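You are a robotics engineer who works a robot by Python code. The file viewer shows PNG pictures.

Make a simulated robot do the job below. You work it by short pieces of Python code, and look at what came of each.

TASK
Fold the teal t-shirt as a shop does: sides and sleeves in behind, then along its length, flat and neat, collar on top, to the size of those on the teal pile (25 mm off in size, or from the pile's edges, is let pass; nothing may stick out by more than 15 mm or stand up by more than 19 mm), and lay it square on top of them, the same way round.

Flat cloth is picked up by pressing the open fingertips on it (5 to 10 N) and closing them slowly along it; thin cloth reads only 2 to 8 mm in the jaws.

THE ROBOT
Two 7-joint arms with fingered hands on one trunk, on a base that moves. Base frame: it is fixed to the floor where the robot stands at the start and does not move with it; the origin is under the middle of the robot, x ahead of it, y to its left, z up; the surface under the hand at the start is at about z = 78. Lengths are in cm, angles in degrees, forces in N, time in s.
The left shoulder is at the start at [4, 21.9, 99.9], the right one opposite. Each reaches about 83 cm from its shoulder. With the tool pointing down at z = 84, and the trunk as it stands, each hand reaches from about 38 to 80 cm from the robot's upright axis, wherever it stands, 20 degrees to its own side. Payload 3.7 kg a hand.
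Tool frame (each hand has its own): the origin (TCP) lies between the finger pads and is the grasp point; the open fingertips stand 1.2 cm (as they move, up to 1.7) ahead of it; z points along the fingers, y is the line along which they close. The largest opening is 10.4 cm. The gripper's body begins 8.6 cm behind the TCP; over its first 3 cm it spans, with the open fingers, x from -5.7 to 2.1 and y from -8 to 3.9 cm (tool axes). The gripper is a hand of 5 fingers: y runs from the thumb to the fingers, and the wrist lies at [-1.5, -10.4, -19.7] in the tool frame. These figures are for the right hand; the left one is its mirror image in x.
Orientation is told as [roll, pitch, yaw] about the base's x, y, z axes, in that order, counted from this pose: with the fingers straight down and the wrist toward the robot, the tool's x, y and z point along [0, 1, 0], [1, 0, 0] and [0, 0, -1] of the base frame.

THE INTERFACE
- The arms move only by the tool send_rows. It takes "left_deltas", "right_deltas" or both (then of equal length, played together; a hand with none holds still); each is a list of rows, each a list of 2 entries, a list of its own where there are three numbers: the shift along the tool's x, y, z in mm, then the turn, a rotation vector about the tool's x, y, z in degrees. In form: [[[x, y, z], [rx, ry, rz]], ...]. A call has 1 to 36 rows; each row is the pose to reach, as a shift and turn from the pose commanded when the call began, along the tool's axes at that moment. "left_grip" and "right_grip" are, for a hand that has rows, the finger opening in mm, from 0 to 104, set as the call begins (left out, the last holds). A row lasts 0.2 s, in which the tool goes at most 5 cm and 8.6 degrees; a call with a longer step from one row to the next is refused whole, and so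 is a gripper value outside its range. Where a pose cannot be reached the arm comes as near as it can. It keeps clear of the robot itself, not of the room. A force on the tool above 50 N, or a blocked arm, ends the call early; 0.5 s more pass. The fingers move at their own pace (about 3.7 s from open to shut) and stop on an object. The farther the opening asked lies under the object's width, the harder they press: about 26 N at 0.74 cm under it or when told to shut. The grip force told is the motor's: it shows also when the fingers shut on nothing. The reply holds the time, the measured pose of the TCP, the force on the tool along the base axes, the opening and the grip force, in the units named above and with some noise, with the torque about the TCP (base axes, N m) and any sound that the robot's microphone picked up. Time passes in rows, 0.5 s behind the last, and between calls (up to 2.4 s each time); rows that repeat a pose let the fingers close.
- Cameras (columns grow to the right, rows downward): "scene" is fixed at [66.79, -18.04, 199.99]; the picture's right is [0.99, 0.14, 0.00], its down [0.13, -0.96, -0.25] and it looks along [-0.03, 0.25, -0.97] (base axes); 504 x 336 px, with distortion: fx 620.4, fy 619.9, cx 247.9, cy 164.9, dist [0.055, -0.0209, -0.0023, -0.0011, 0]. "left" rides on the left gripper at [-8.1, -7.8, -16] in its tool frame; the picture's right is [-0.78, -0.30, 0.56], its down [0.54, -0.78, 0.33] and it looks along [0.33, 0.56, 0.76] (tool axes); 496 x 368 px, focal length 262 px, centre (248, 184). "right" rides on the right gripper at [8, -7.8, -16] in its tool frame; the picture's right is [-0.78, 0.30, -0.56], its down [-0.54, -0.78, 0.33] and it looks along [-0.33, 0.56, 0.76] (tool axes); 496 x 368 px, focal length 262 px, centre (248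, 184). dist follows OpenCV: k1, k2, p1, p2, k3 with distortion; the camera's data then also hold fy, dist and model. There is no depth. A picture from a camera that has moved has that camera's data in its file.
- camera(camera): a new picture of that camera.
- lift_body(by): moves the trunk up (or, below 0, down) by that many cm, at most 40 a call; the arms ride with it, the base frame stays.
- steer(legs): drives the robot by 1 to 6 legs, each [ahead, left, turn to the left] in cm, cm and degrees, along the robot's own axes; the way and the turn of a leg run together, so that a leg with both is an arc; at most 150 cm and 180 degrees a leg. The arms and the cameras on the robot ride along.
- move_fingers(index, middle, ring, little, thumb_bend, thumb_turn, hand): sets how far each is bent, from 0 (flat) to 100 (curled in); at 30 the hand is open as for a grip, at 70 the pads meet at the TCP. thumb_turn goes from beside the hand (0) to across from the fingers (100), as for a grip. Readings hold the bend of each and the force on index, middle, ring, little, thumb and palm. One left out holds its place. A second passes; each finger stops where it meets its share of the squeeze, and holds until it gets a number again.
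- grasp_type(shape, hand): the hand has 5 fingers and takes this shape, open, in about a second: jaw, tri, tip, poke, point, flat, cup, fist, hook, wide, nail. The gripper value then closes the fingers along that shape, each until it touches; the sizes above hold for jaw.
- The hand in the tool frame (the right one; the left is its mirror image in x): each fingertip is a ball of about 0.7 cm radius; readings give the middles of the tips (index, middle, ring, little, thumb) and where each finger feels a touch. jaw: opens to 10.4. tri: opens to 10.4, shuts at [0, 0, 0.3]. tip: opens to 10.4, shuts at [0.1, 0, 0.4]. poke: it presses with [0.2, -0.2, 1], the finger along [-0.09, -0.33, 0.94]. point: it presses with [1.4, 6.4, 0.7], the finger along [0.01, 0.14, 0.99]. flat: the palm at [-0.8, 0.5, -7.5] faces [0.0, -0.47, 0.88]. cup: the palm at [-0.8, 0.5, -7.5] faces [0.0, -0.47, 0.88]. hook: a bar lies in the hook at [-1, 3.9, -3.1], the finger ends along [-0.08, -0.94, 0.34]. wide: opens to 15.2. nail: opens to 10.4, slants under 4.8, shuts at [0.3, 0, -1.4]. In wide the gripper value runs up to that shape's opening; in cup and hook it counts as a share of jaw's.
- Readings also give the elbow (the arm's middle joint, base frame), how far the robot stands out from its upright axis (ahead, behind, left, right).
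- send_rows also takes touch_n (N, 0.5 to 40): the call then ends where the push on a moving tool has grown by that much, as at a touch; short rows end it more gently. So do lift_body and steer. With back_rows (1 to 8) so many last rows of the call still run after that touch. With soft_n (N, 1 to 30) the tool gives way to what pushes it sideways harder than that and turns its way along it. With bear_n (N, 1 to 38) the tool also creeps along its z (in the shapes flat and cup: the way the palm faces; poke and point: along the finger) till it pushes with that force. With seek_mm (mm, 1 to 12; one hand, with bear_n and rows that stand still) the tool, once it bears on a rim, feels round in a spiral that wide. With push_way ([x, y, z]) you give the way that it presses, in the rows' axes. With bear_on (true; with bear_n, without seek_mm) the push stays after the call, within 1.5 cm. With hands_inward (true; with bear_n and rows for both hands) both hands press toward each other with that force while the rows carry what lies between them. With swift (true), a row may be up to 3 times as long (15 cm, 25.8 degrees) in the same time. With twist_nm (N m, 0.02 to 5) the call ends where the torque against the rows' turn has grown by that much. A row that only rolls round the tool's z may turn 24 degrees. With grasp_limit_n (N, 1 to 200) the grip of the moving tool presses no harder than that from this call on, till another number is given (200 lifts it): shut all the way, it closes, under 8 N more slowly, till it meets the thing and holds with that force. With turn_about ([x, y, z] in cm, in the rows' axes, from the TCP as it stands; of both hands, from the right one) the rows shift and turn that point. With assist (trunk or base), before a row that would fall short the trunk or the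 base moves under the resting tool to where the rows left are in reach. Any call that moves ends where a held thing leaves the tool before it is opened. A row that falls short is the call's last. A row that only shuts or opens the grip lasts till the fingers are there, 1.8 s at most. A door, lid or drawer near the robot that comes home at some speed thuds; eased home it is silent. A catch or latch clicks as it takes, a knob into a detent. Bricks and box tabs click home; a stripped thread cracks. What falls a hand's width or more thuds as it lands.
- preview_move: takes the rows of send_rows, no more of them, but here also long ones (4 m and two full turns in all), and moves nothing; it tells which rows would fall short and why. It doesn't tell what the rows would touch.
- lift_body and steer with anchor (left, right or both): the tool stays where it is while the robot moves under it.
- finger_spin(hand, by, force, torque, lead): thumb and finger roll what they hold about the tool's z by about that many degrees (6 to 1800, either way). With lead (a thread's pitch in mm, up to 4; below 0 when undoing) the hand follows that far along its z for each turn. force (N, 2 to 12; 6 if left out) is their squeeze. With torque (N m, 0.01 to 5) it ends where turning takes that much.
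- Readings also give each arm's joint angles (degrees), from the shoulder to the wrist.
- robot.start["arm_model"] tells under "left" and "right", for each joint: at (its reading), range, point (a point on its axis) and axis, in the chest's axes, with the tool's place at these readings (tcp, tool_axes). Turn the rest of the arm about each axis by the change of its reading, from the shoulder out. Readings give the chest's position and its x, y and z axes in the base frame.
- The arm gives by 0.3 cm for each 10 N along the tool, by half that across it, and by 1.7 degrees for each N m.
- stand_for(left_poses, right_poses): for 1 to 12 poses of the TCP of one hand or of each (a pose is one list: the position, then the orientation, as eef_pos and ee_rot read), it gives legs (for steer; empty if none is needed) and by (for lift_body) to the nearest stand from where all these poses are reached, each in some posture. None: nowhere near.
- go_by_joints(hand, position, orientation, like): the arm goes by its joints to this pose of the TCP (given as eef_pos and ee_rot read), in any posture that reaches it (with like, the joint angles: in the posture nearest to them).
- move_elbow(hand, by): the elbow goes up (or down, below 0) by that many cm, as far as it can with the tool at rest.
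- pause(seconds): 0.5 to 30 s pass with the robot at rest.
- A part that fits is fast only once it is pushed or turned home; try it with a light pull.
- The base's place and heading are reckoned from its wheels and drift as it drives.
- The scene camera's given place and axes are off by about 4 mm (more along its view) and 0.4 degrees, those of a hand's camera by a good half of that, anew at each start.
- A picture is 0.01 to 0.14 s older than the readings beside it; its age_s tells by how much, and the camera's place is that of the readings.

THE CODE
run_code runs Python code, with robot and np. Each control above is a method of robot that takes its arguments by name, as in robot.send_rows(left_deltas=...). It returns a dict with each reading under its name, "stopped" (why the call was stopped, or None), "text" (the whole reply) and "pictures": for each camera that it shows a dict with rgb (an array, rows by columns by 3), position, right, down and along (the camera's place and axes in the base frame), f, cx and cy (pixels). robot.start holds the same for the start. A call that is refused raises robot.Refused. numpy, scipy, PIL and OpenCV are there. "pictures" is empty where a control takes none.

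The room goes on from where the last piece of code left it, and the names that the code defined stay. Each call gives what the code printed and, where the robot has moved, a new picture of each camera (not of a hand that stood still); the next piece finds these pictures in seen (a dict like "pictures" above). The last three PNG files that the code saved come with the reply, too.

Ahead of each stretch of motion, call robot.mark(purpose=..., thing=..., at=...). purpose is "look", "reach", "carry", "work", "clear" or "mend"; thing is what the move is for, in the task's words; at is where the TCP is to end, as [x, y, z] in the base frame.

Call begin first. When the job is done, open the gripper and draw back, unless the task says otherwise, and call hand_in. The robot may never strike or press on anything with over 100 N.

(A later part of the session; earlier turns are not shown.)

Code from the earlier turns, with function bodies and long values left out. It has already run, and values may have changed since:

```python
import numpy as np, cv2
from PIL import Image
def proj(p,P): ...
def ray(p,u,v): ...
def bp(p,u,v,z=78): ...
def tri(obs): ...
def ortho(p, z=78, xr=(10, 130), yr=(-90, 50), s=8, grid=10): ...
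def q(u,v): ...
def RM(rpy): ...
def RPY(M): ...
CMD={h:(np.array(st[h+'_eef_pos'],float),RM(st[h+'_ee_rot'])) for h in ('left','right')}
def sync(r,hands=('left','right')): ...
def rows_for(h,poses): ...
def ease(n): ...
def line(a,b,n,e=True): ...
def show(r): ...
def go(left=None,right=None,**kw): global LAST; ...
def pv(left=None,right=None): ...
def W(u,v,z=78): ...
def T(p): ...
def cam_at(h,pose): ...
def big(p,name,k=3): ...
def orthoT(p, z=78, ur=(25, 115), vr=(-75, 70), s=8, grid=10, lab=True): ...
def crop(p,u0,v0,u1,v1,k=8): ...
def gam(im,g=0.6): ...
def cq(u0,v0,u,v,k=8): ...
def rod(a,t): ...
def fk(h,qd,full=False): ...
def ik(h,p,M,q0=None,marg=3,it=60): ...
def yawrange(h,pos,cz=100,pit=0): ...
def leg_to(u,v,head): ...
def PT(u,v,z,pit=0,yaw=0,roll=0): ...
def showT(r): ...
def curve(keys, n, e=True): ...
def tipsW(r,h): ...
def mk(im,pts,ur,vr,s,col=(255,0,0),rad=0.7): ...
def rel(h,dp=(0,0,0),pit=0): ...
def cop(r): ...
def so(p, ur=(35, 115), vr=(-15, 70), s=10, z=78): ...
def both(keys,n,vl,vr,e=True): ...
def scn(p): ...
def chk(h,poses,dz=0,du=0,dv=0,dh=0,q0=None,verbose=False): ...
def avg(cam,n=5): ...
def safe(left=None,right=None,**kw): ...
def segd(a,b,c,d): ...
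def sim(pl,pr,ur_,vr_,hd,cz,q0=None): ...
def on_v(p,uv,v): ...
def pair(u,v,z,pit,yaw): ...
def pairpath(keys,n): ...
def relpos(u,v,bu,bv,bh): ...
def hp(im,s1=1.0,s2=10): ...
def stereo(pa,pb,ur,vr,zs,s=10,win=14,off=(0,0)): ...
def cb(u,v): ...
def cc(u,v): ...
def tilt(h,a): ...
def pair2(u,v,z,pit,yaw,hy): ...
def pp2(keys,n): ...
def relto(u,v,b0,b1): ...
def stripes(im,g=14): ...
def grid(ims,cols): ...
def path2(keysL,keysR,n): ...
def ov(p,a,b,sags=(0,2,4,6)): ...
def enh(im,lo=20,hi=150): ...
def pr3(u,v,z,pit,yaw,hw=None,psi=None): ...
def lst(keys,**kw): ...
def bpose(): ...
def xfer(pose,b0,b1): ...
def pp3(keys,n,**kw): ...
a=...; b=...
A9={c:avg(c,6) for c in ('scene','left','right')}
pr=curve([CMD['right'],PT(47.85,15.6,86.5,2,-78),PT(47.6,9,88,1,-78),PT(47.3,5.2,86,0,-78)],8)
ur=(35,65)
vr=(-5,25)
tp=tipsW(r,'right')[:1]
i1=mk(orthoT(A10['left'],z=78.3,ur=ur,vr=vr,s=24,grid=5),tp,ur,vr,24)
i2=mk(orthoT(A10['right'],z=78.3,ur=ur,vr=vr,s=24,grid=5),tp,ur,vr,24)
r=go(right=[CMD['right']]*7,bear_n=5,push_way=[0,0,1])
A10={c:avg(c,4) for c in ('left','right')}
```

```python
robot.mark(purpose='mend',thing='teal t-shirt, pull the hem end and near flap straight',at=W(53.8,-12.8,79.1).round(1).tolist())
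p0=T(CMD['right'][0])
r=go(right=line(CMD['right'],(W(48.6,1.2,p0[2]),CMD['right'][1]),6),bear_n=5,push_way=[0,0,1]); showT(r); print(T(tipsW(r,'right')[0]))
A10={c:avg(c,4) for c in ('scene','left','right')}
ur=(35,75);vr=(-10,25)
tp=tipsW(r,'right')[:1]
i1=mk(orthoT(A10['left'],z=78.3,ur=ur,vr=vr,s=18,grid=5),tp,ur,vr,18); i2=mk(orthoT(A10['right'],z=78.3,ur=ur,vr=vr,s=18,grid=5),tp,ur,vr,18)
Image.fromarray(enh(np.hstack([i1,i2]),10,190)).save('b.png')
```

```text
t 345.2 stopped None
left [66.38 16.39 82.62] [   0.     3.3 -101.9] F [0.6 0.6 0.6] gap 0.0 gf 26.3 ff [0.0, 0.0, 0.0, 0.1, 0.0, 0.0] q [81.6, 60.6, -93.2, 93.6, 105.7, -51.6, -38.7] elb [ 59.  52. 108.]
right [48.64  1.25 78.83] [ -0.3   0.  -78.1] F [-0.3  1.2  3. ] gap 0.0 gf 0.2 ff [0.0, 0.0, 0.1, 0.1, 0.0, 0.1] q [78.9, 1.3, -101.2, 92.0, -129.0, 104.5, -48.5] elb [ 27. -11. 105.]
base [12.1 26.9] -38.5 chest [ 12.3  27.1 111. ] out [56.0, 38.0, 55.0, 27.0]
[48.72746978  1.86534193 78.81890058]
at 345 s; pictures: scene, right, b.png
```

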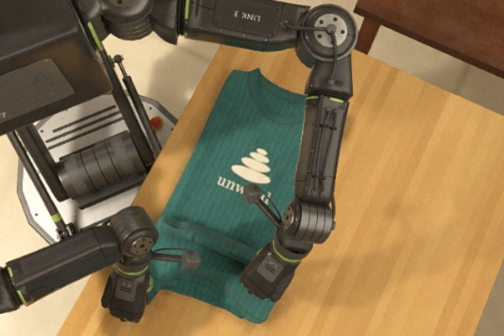

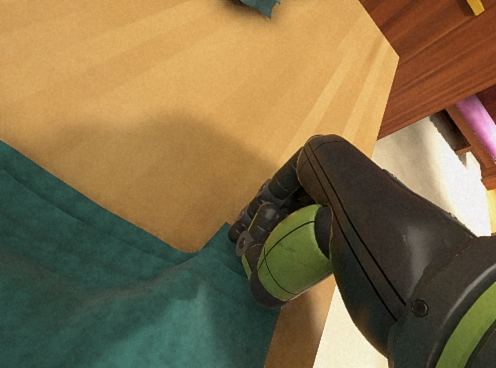

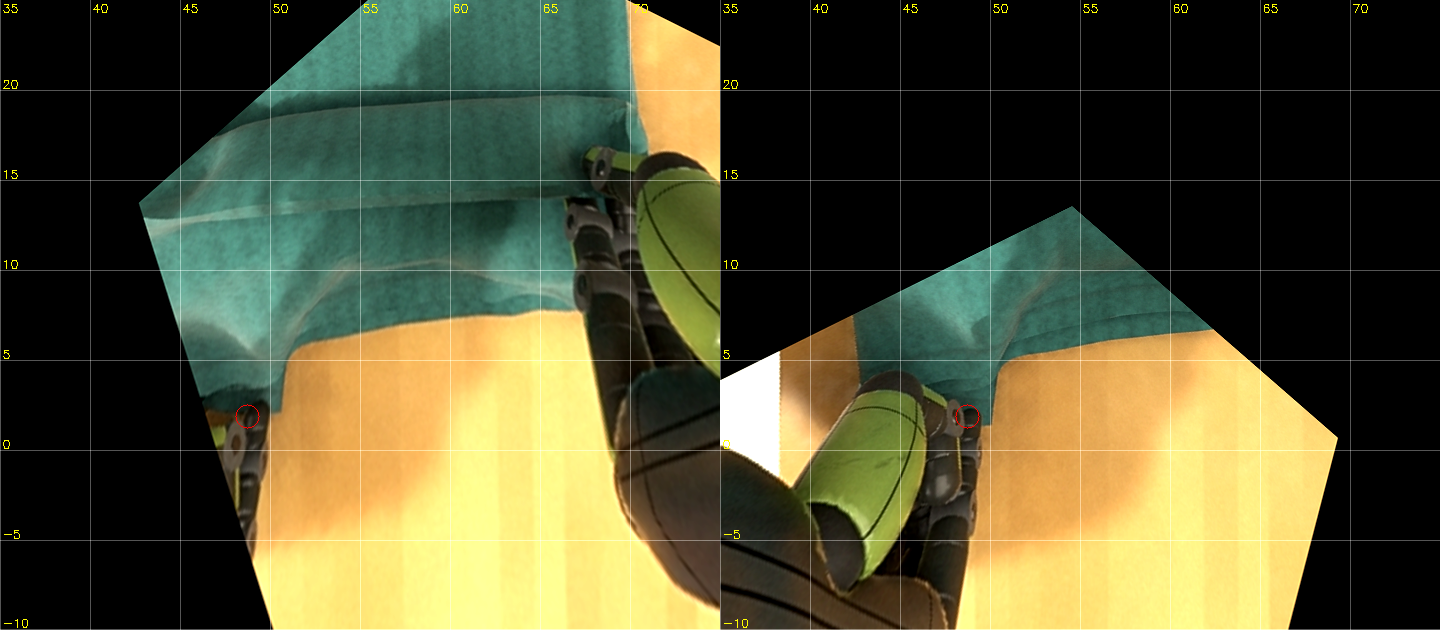

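```python
p0=T(CMD['right'][0]); Mr=CMD['right'][1]
pr=curve([CMD['right'],(W(49.8,-3.5,p0[2]-0.08),Mr),(W(51.4,-7.5,p0[2]-0.1),Mr)],9)
pl=curve([CMD['left'],PT(66.4,12,82.6,1,-102),PT(66.4,7.6,81.8,-1,-102)],9)
r=safe(pl,pr); showT(r); print(T(tipsW(r,'right')[0]))
A10={c:avg(c,4) for c in ('scene','left','right')}
ur=(35,75);vr=(-18,17)
tp=tipsW(r,'right')[:1]
i1=mk(orthoT(A10['left'],z=78.3,ur=ur,vr=vr,s=18,grid=5),tp,ur,vr,18); i2=mk(orthoT(A10['right'],z=78.3,ur=ur,vr=vr,s=18,grid=5),tp,ur,vr,18)
Image.fromarray(enh(np.hstack([i1,i2]),10,190)).save('b.png')
```

```text
t 347.5 stopped None
left [66.43  7.71 81.42] [   0.    -0.6 -102. ] F [0.7 0.2 0. ] gap 0.0 gf 26.0 ff [0.1, 0.0, 0.1, 0.0, 0.1, 0.0] q [78.5, 47.6, -90.6, 82.5, 106.0, -48.1, -38.4] elb [ 60.  45. 106.]
right [51.42 -7.46 78.8 ] [ -0.3  -0.1 -78. ] F [0.4 1.7 3.9] gap 0.0 gf 0.0 ff [0.0, 0.0, 0.1, 0.1, 0.1, 0.1] q [81.4, 7.8, -102.1, 83.9, -129.7, 94.5, -59.9] elb [ 24. -14. 106.]
base [12.1 26.9] -38.5 chest [ 12.3  27.  111. ] out [61.0, 37.0, 51.0, 31.0]
[51.74297172 -6.86564726 78.76680652]
at 348 s; pictures: scene, right, left, b.png
```

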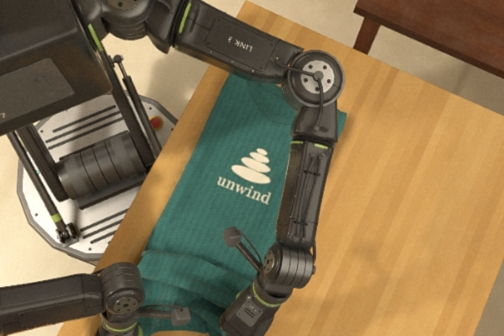

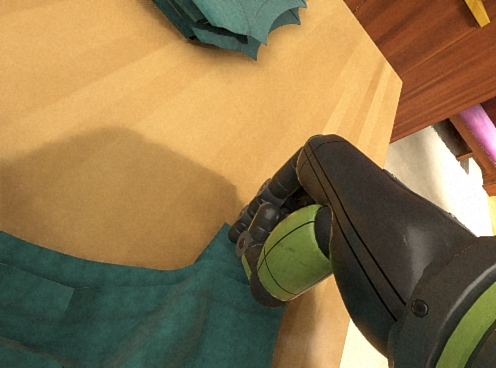

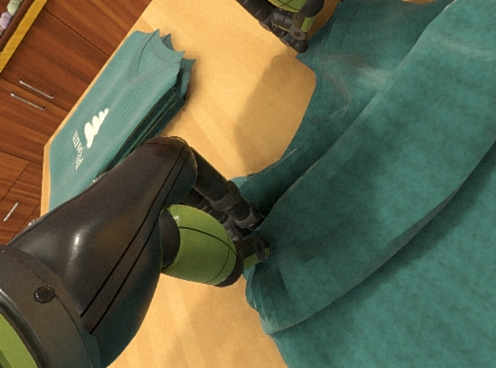

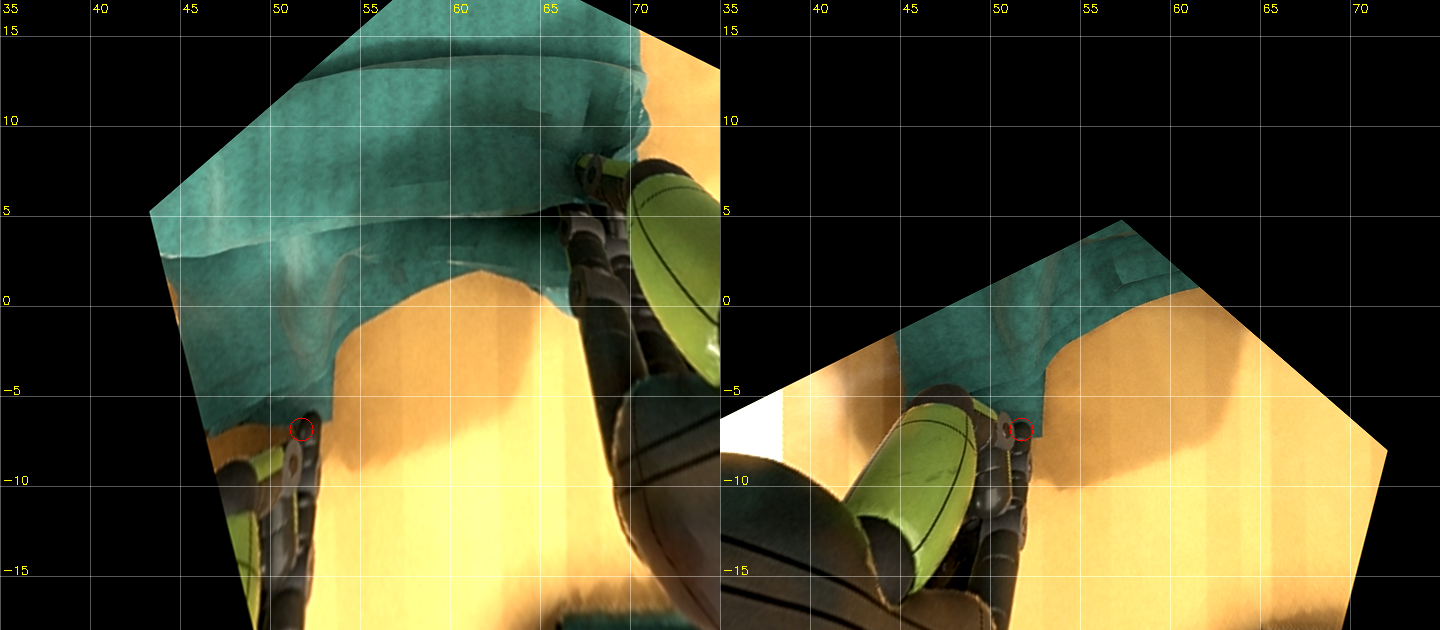

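```python
robot.mark(purpose='mend',thing='teal t-shirt, far hem corner',at=W(66.8,0,79.3).round(1).tolist())
r=go(left=[CMD['left']]*4,left_grip=26)
pl=curve([CMD['left'],PT(66.6,7.2,85.5,0,-102),PT(67,2,88,0,-100)],7)
r=safe(left=pl); showT(r)
A10={c:avg(c,5) for c in ('scene','left','right')}
ur=(40,80);vr=(-18,17)
tp=np.r_[tipsW(r,'right')[:1],tipsW(r,'left')]
i1=mk(orthoT(A10['left'],z=78.8,ur=ur,vr=vr,s=18,grid=5),tp,ur,vr,18); i2=mk(orthoT(A10['right'],z=78.8,ur=ur,vr=vr,s=18,grid=5),tp,ur,vr,18)
Image.fromarray(enh(np.hstack([i1,i2]),10,190)).save('b.png')
Image.fromarray(enh(crop(A10['left'],150,0,496,368,3),5,170)).save('c.png')
```

```text
t 351.3 stopped None
left [66.99  2.04 87.57] [   0.     0.7 -100.1] F [ 0.8  0.6 -0.4] gap 2.68 gf 0.1 ff [0.0, 0.1, 0.0, 0.0, 0.0, 0.1] q [86.4, 38.3, -90.5, 74.7, 105.9, -54.3, -31.5] elb [ 60.  40. 109.]
right [51.47 -7.46 78.81] [  0.2   0.  -77.9] F [-0.2  1.4  4.7] gap 0.0 gf 0.1 ff [0.0, 0.0, 0.0, 0.0, 0.0, 0.1] q [81.4, 8.0, -102.0, 84.3, -130.0, 94.3, -59.6] elb [ 24. -14. 106.]
base [12.1 26.9] -38.5 chest [ 12.3  26.9 111.1] out [65.0, 37.0, 47.0, 31.0]
at 351 s; pictures: scene, left, b.png, c.png
```

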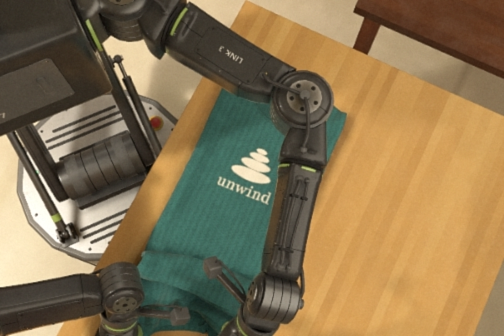

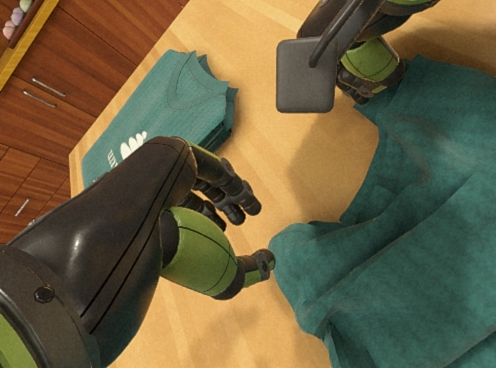

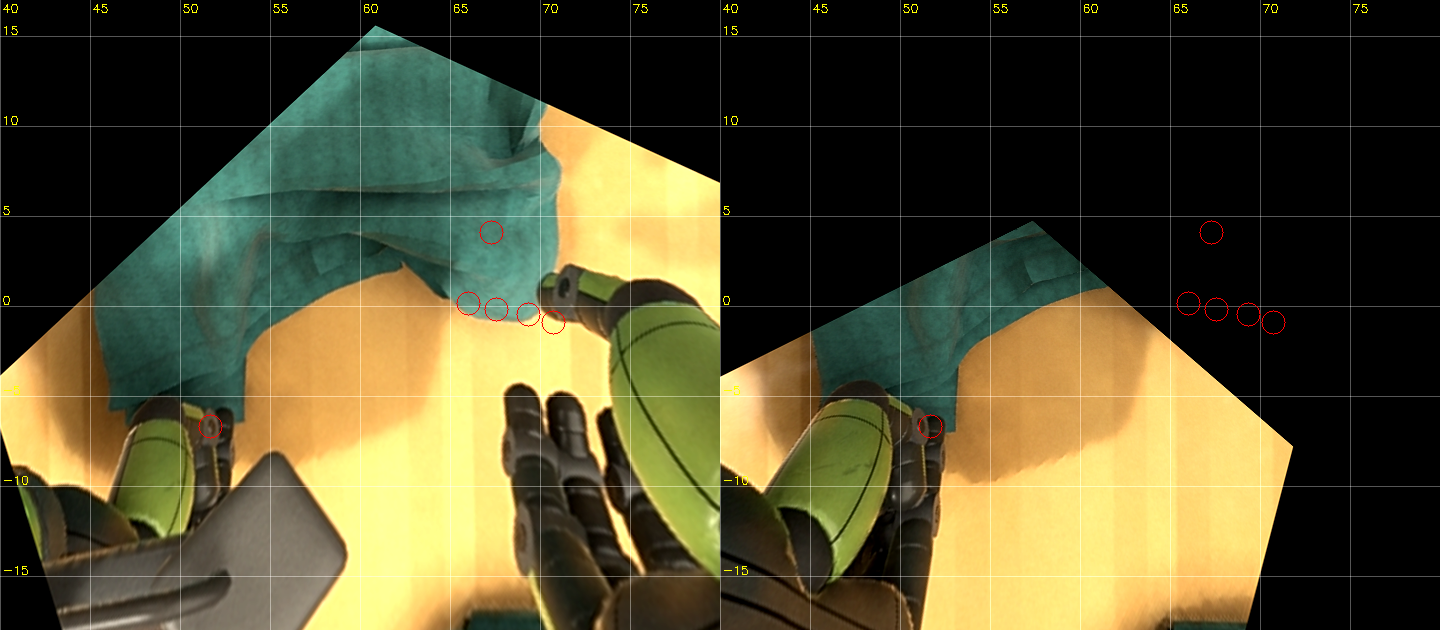

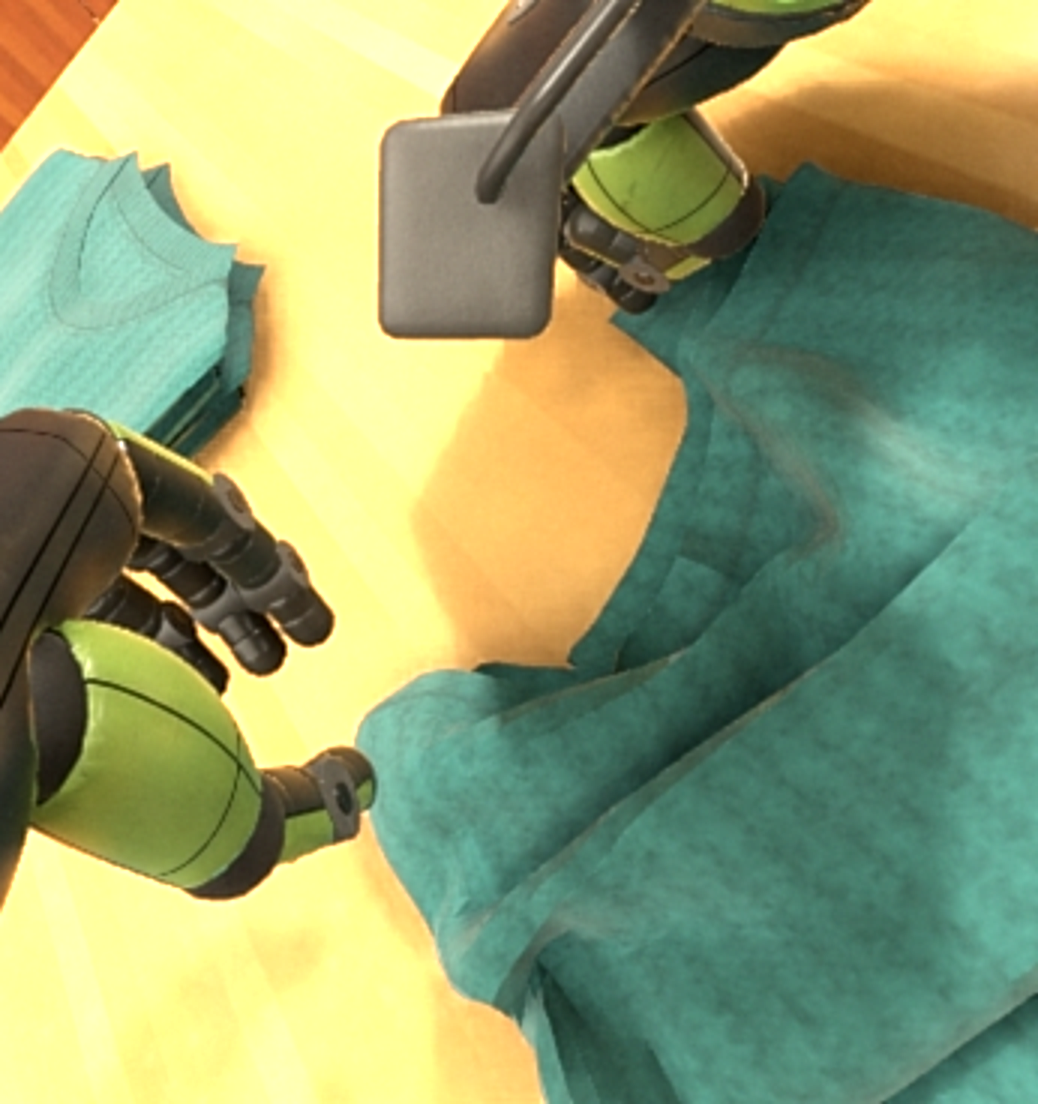

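```python
pl=curve([CMD['left'],PT(67.1,2.2,85,0,-100),PT(67.1,2.2,80.1,0,-100)],8)
r=safe(left=pl,left_grip=0)
r=go(left=[CMD['left']]*6,bear_n=5); showT(r)
pL=T(CMD['left'][0]); ML=CMD['left'][1]; pR=T(CMD['right'][0]); MR=CMD['right'][1]
pl=line(CMD['left'],(W(66.9,-6.5,pL[2]),ML),9); pr=line(CMD['right'],(W(51.7,-9.0,pR[2]),MR),9)
r=safe(pl,pr,bear_n=4.5,push_way=[0,0,1]); showT(r)
A10={c:avg(c,5) for c in ('scene','left','right')}
ur=(40,80);vr=(-20,15)
tp=np.r_[tipsW(r,'right')[:1],tipsW(r,'left')]
i1=mk(orthoT(A10['left'],z=78.8,ur=ur,vr=vr,s=18,grid=5),tp,ur,vr,18); i2=mk(orthoT(A10['right'],z=78.8,ur=ur,vr=vr,s=18,grid=5),tp,ur,vr,18)
Image.fromarray(enh(np.hstack([i1,i2]),10,190)).save('b.png')
```

```text
t 355.3 stopped None
left [67.17  2.24 79.35] [   0.2    0.5 -100. ] F [0.1 1.1 4.7] gap 0.0 gf 26.2 ff [0.0, 0.0, 0.0, 0.0, 0.0, 0.1] q [78.2, 36.6, -91.9, 70.5, 105.2, -47.0, -37.2] elb [ 60.  39. 105.]
right [51.47 -7.51 78.77] [  0.2  -0.1 -78. ] F [ 0.3 -0.1  2.7] gap 0.0 gf 0.0 ff [0.1, 0.0, 0.1, 0.0, 0.0, 0.0] q [81.5, 8.0, -102.0, 84.2, -129.9, 94.4, -59.7] elb [ 24. -14. 106.]
base [12.1 26.9] -38.5 chest [ 12.2  27.  110.9] out [65.0, 38.0, 46.0, 31.0]
t 357.6 stopped None
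left [66.89 -6.41 79.33] [   0.2    0.6 -100. ] F [1.1 1.2 3.7] gap 0.0 gf 26.4 ff [0.1, 0.1, 0.1, 0.1, 0.0, 0.1] q [77.6, 18.8, -88.4, 48.1, 106.4, -50.7, -42.1] elb [ 57.  29. 104.]
right [51.69 -8.98 78.68] [  0.2   0.  -78. ] F [-0.4  2.3  6.7] gap 0.0 gf 0.1 ff [0.0, 0.0, 0.1, 0.0, 0.1, 0.0] q [81.7, 9.1, -102.1, 82.9, -130.0, 92.6, -61.5] elb [ 24. -14. 106.]
base [12.1 26.9] -38.5 chest [ 12.2  27.  110.9] out [70.0, 38.0, 37.0, 32.0]
at 358 s; pictures: scene, right, left, b.png
```

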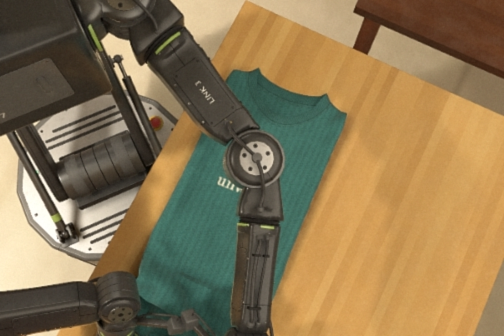

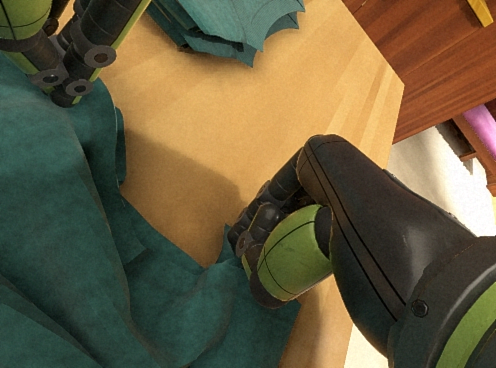

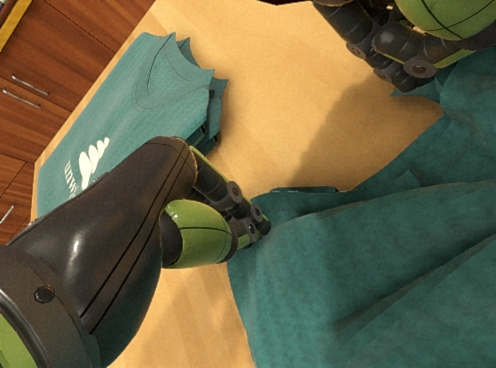

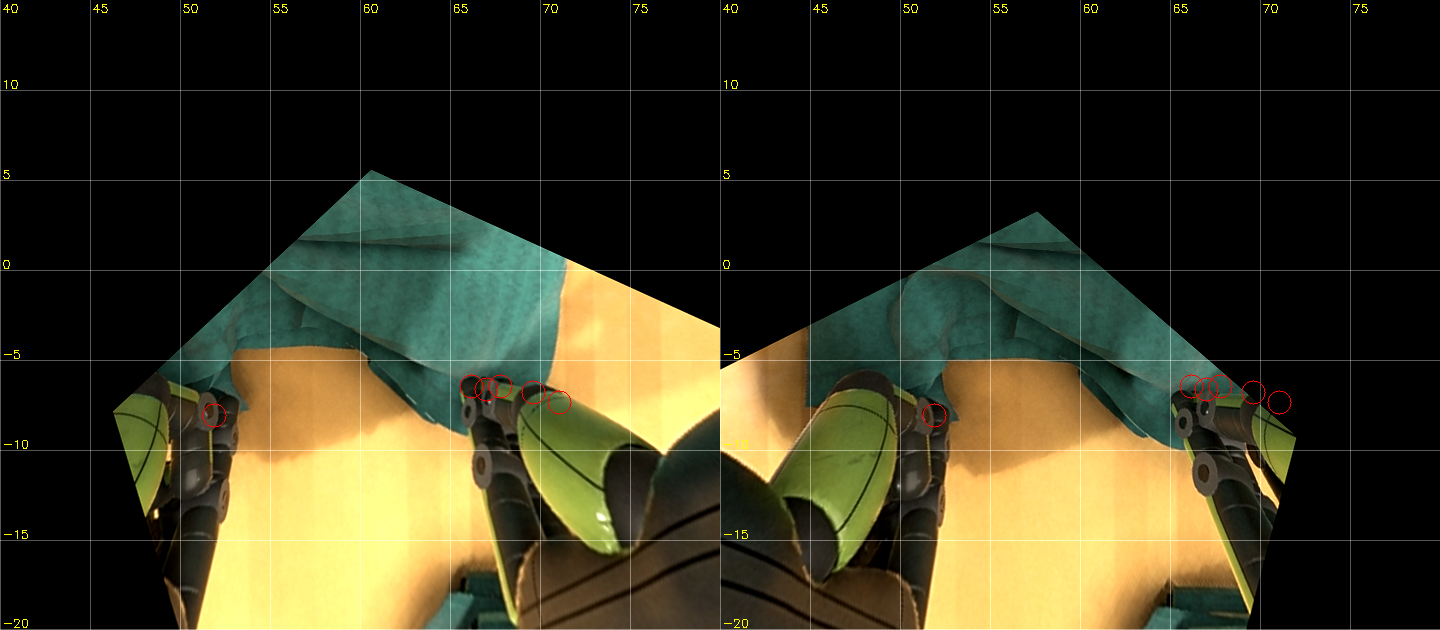

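```python
pL=T(CMD['left'][0]); ML=CMD['left'][1]; pR=T(CMD['right'][0]); MR=CMD['right'][1]
pl=line(CMD['left'],(W(67.0,-11.3,pL[2]),PT(0,0,0,-3,-97)[1]),7); pr=line(CMD['right'],(W(51.5,-13.8,pR[2]),MR),7)
r=safe(pl,pr,bear_n=4.5,push_way=[0,0,1]); showT(r)
A10={c:avg(c,5) for c in ('scene','left','right')}
ur=(40,80);vr=(-22,13)
tp=np.r_[tipsW(r,'right')[:1],tipsW(r,'left')]
i1=mk(orthoT(A10['left'],z=78.8,ur=ur,vr=vr,s=18,grid=5),tp,ur,vr,18); i2=mk(orthoT(A10['right'],z=78.8,ur=ur,vr=vr,s=18,grid=5),tp,ur,vr,18)
Image.fromarray(enh(np.hstack([i1,i2]),10,190)).save('b.png')
Image.fromarray(so(A10['scene'],ur=(30,85),vr=(-15,70),s=12)).save('a.png')
```

```text
t 359.7 stopped None
left [ 67.04 -11.32  79.3 ] [ -0.5  -2.9 -96.8] F [0.3 2.3 4.7] gap 0.0 gf 26.0 ff [0.1, 0.0, 0.0, 0.0, 0.1, 0.0] q [76.4, 8.1, -83.9, 31.2, 108.5, -50.2, -47.7] elb [ 54.  24. 104.]
right [ 51.53 -13.79  78.74] [  0.2   0.1 -77.9] F [0.5 1.4 2.9] gap 0.0 gf 0.1 ff [0.0, 0.0, 0.0, 0.0, 0.0, 0.1] q [82.5, 13.6, -102.5, 80.8, -130.1, 88.1, -66.4] elb [ 22. -16. 106.]
base [12.1 26.9] -38.5 chest [ 12.2  26.9 110.9] out [73.0, 38.0, 31.0, 34.0]
at 360 s; pictures: scene, right, left, b.png, a.png
```

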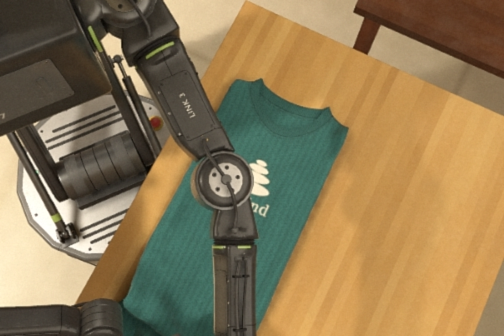

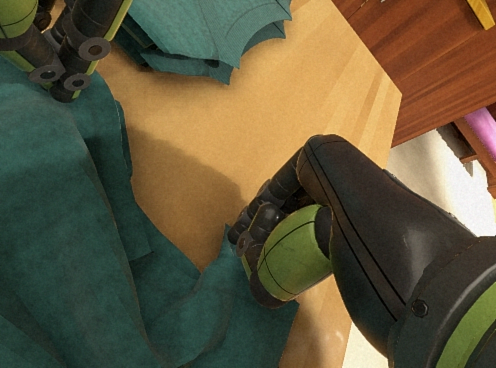

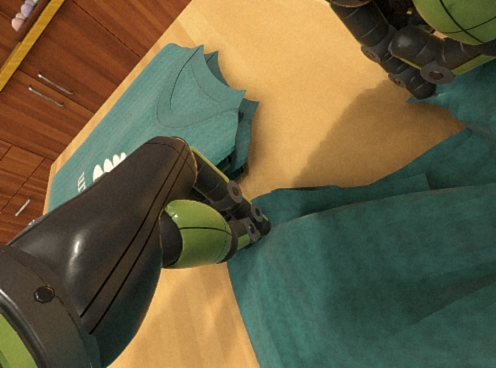

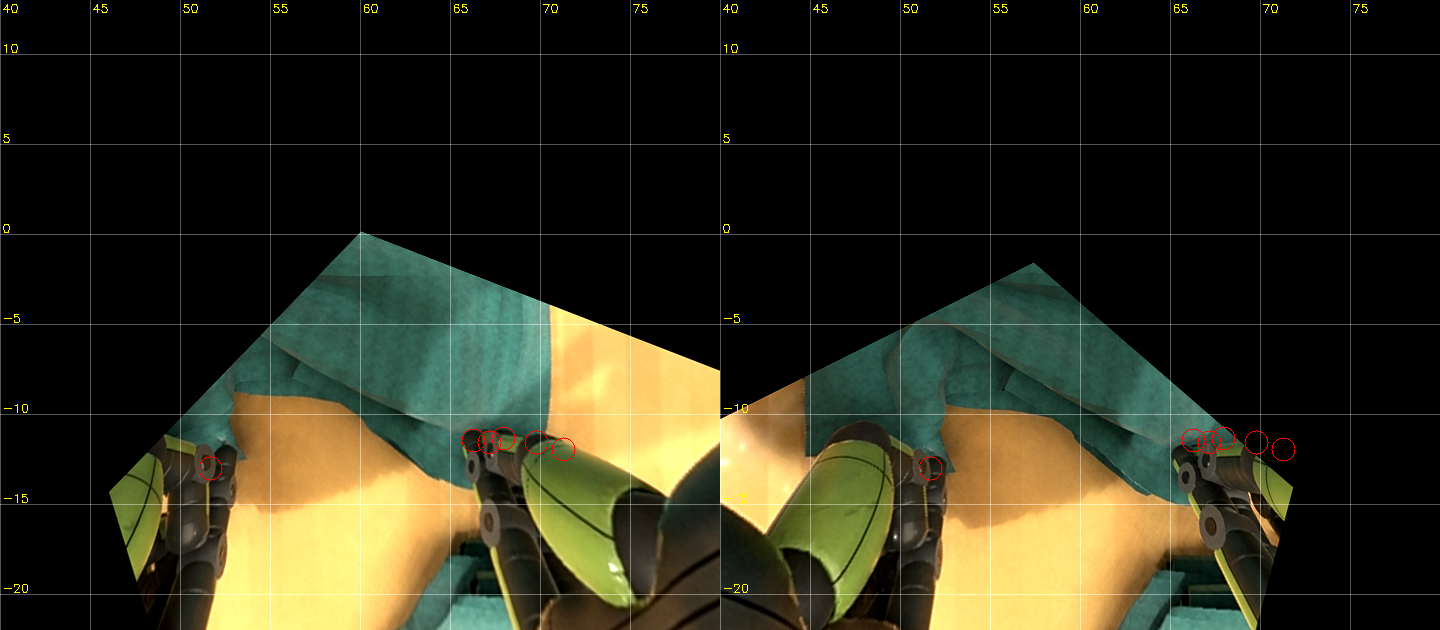

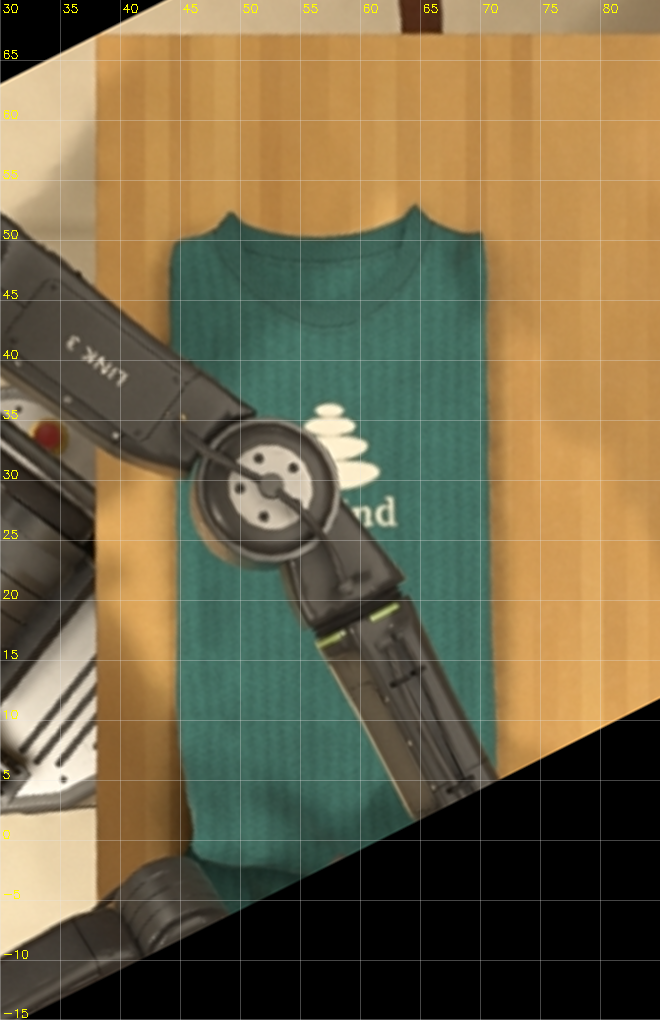

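```python
pR=T(CMD['right'][0]); MR=CMD['right'][1]
pr=line(CMD['right'],(W(51.3,-18.0,pR[2]),MR),6)
r=safe(right=pr,bear_n=4.5,push_way=[0,0,1]); showT(r)
A10={c:avg(c,5) for c in ('scene','left','right')}
ur=(40,80);vr=(-24,11)
tp=np.r_[tipsW(r,'right')[:1],tipsW(r,'left')]
i1=mk(orthoT(A10['left'],z=78.8,ur=ur,vr=vr,s=18,grid=5),tp,ur,vr,18); i2=mk(orthoT(A10['right'],z=78.8,ur=ur,vr=vr,s=18,grid=5),tp,ur,vr,18)
Image.fromarray(enh(np.hstack([i1,i2]),10,190)).save('b.png')
Image.fromarray(so(A10['scene'],ur=(30,85),vr=(-15,70),s=12)).save('a.png')
Image.fromarray(enh(crop(A10['right'],0,40,346,368,3),5,150)).save('c.png')
```

```text
t 361.4 stopped None
left [ 67.03 -11.32  79.3 ] [ -0.4  -3.  -96.8] F [0.5 2.  4.3] gap 0.0 gf 25.9 ff [0.0, 0.0, 0.1, 0.0, 0.0, 0.1] q [76.4, 8.1, -83.8, 31.1, 108.5, -50.1, -47.8] elb [ 54.  24. 104.]
right [ 51.27 -18.01  78.64] [  0.2   0.1 -77.9] F [-0.1  2.2  4.7] gap 0.0 gf 0.0 ff [0.0, 0.0, 0.1, 0.0, 0.0, 0.0] q [82.9, 16.9, -102.9, 77.7, -130.1, 83.8, -71.1] elb [ 21. -17. 107.]
base [12.1 26.9] -38.5 chest [ 12.2  26.9 110.9] out [73.0, 38.0, 31.0, 36.0]
at 362 s; pictures: scene, right, b.png, a.png, c.png
```

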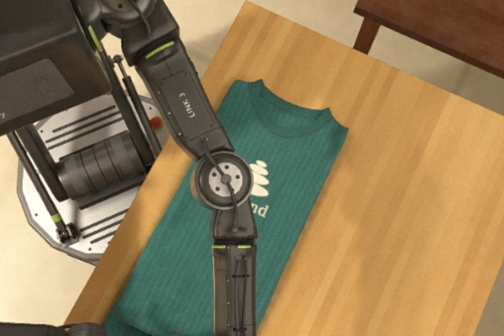

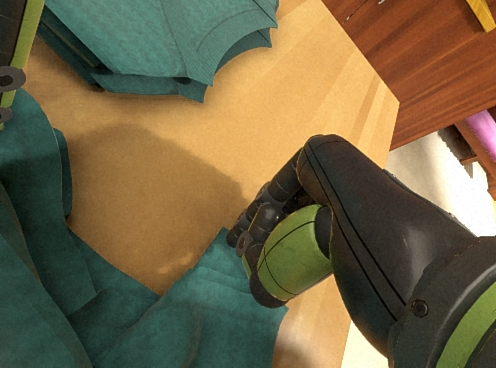

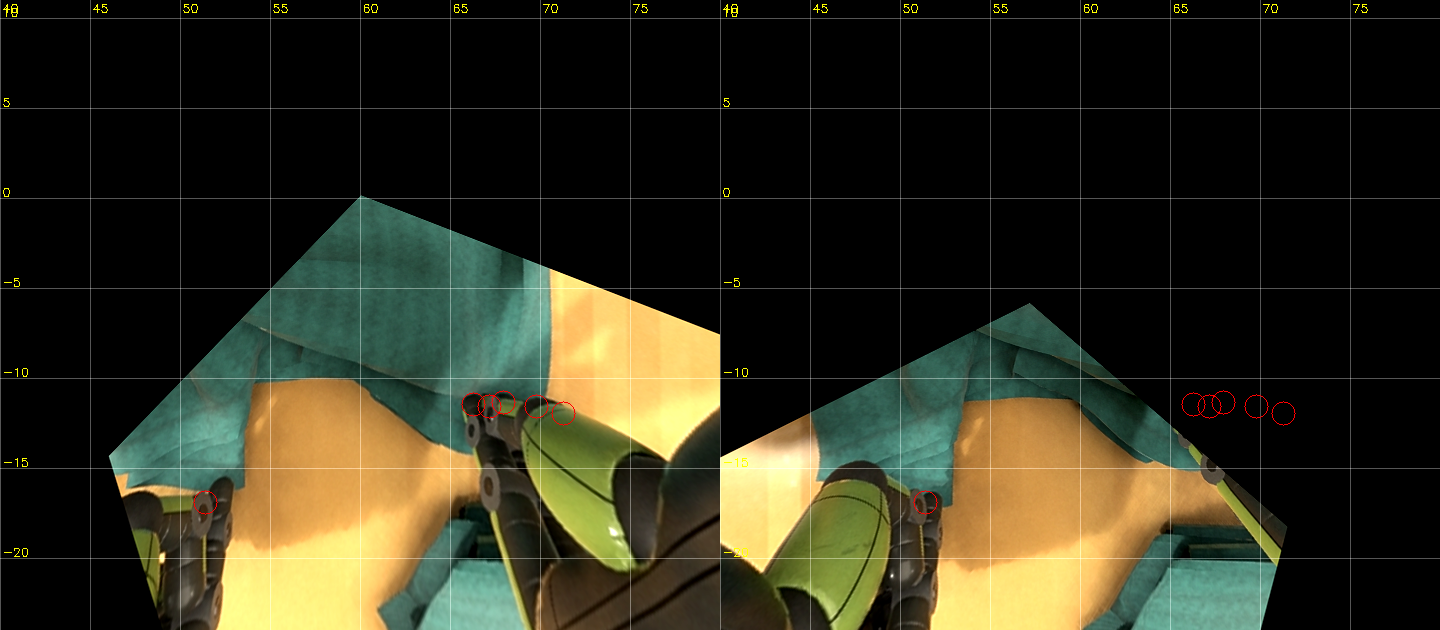

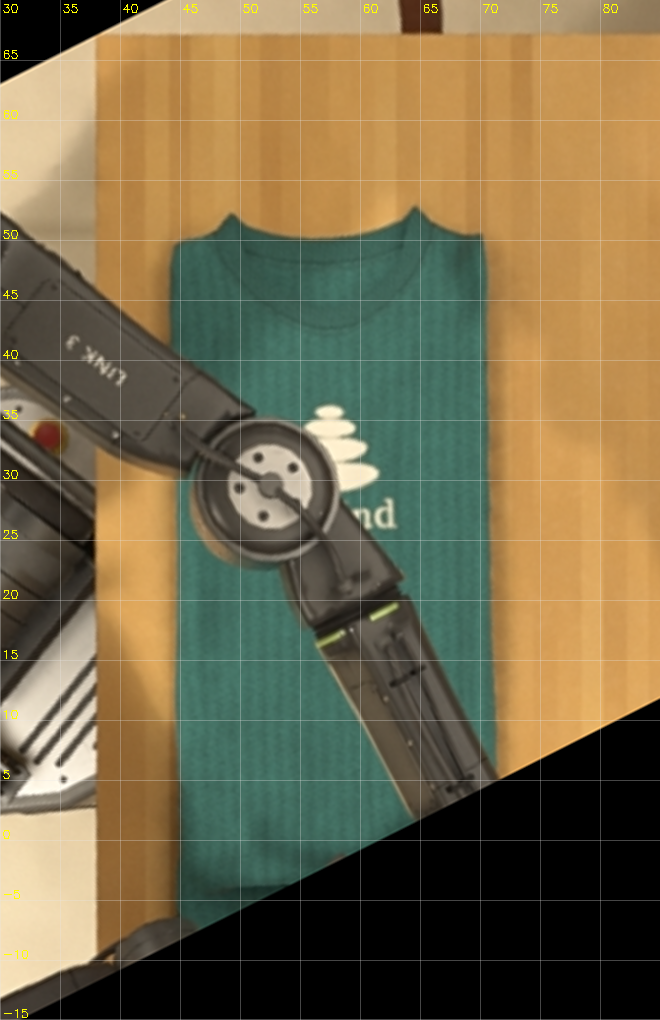

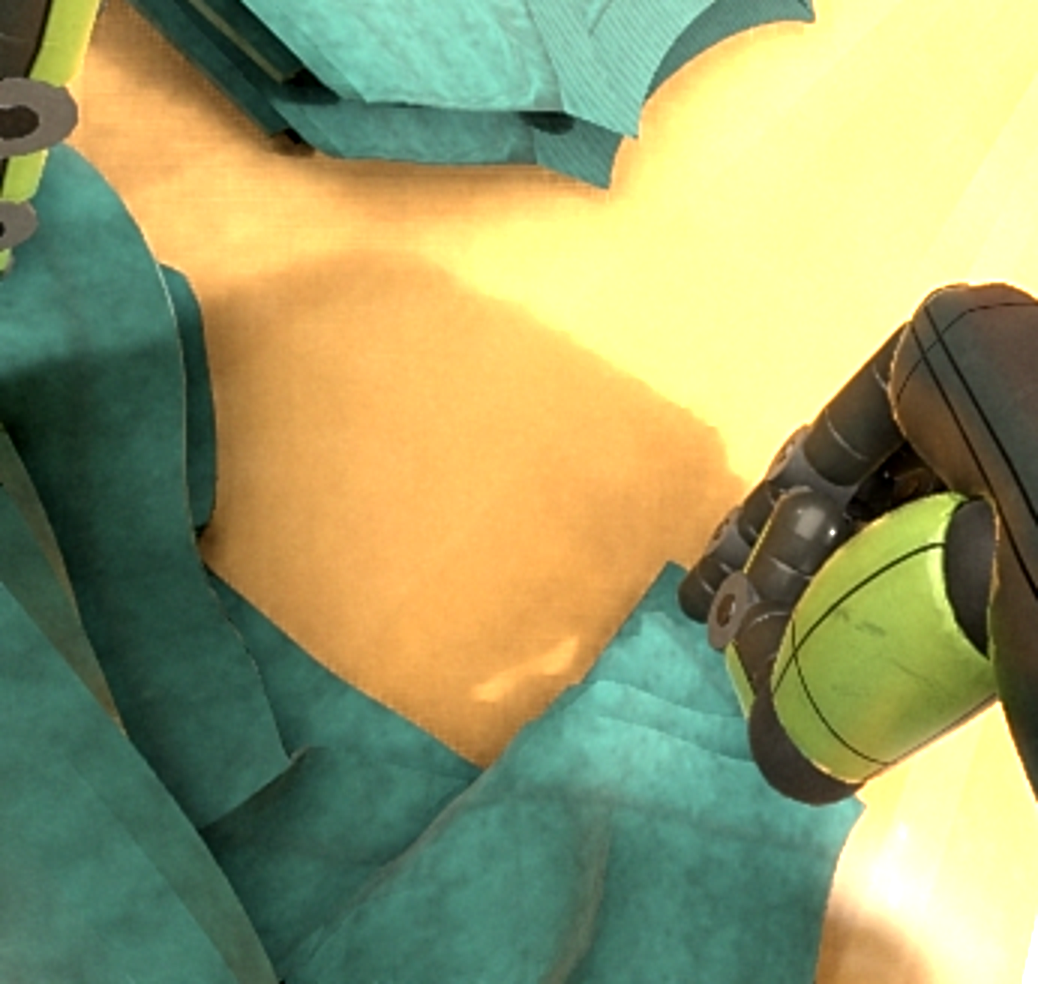

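```python
HW=8.25; PSI=18
robot.mark(purpose='reach',thing='teal t-shirt, both edges above the hem',at=W(65.9,1.2,79.4).round(1).tolist())
a,b=pr3(57.65,1.2,87.5,0.4,-90)
pl=curve([CMD['left'],PT(67,-10.8,83.5,-2,-98),PT(66.5,-5,87.5,0,-103),a],10); pr=curve([CMD['right'],PT(51.2,-17.8,83.5,0,-77),PT(50.2,-9,88,0,-74),b],10)
r=safe(pl,pr,left_grip=32)
r=robot.grasp_type(shape='jaw',hand='right'); LAST=r; showT(r); print(r['left_fingertips'],r['right_fingertips'])
A11={c:avg(c,6) for c in ('scene','left','right')}
ur=(38,78);vr=(-22,16)
tp=np.r_[tipsW(r,'right'),tipsW(r,'left')]
i1=mk(orthoT(A11['left'],z=78.8,ur=ur,vr=vr,s=18,grid=5),tp,ur,vr,18); i2=mk(orthoT(A11['right'],z=78.8,ur=ur,vr=vr,s=18,grid=5),tp,ur,vr,18)
Image.fromarray(enh(np.hstack([i1,i2]),10,190)).save('b.png')
Image.fromarray(so(A11['scene'],ur=(30,85),vr=(-15,70),s=12)).save('a.png')
```

```text
t 364.9 stopped None
left [65.85  1.26 87.21] [-1.00e-01  2.00e-01 -1.08e+02] F [0.7 0.2 0.4] gap 3.16 gf 0.0 ff [0.0, 0.0, 0.0, 0.1, 0.0, 0.0] q [83.3, 35.9, -85.3, 71.7, 107.4, -59.2, -40.5] elb [ 60.  38. 108.]
right [49.41  1.27 87.16] [ -0.2   0.5 -72.3] F [ 0.6  0.3 -0.1] gap 9.68 gf 0.0 ff [0.0, 0.0, 0.1, 0.0, 0.0, 0.1] q [92.4, 2.6, -99.3, 97.0, -117.6, 103.3, -53.2] elb [ 27. -12. 112.]
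base [12.1 26.9] -38.5 chest [ 12.3  26.9 110.8] out [65.0, 38.0, 46.0, 28.0]
[[-0.54, 2.3, 0.39], [1.13, 2.29, 0.39], [2.65, 2.23, -0.01], [4.29, 2.56, -1.35], [-0.05, -2.36, 0.28]] [[0.58, 5.55, 0.41], [-1.13, 5.29, 0.52], [-2.69, 4.93, 0.16], [-4.25, 4.88, -1.54], [0.03, -5.68, 0.27]]
at 373 s; pictures: scene, right, left, b.png, a.png
```

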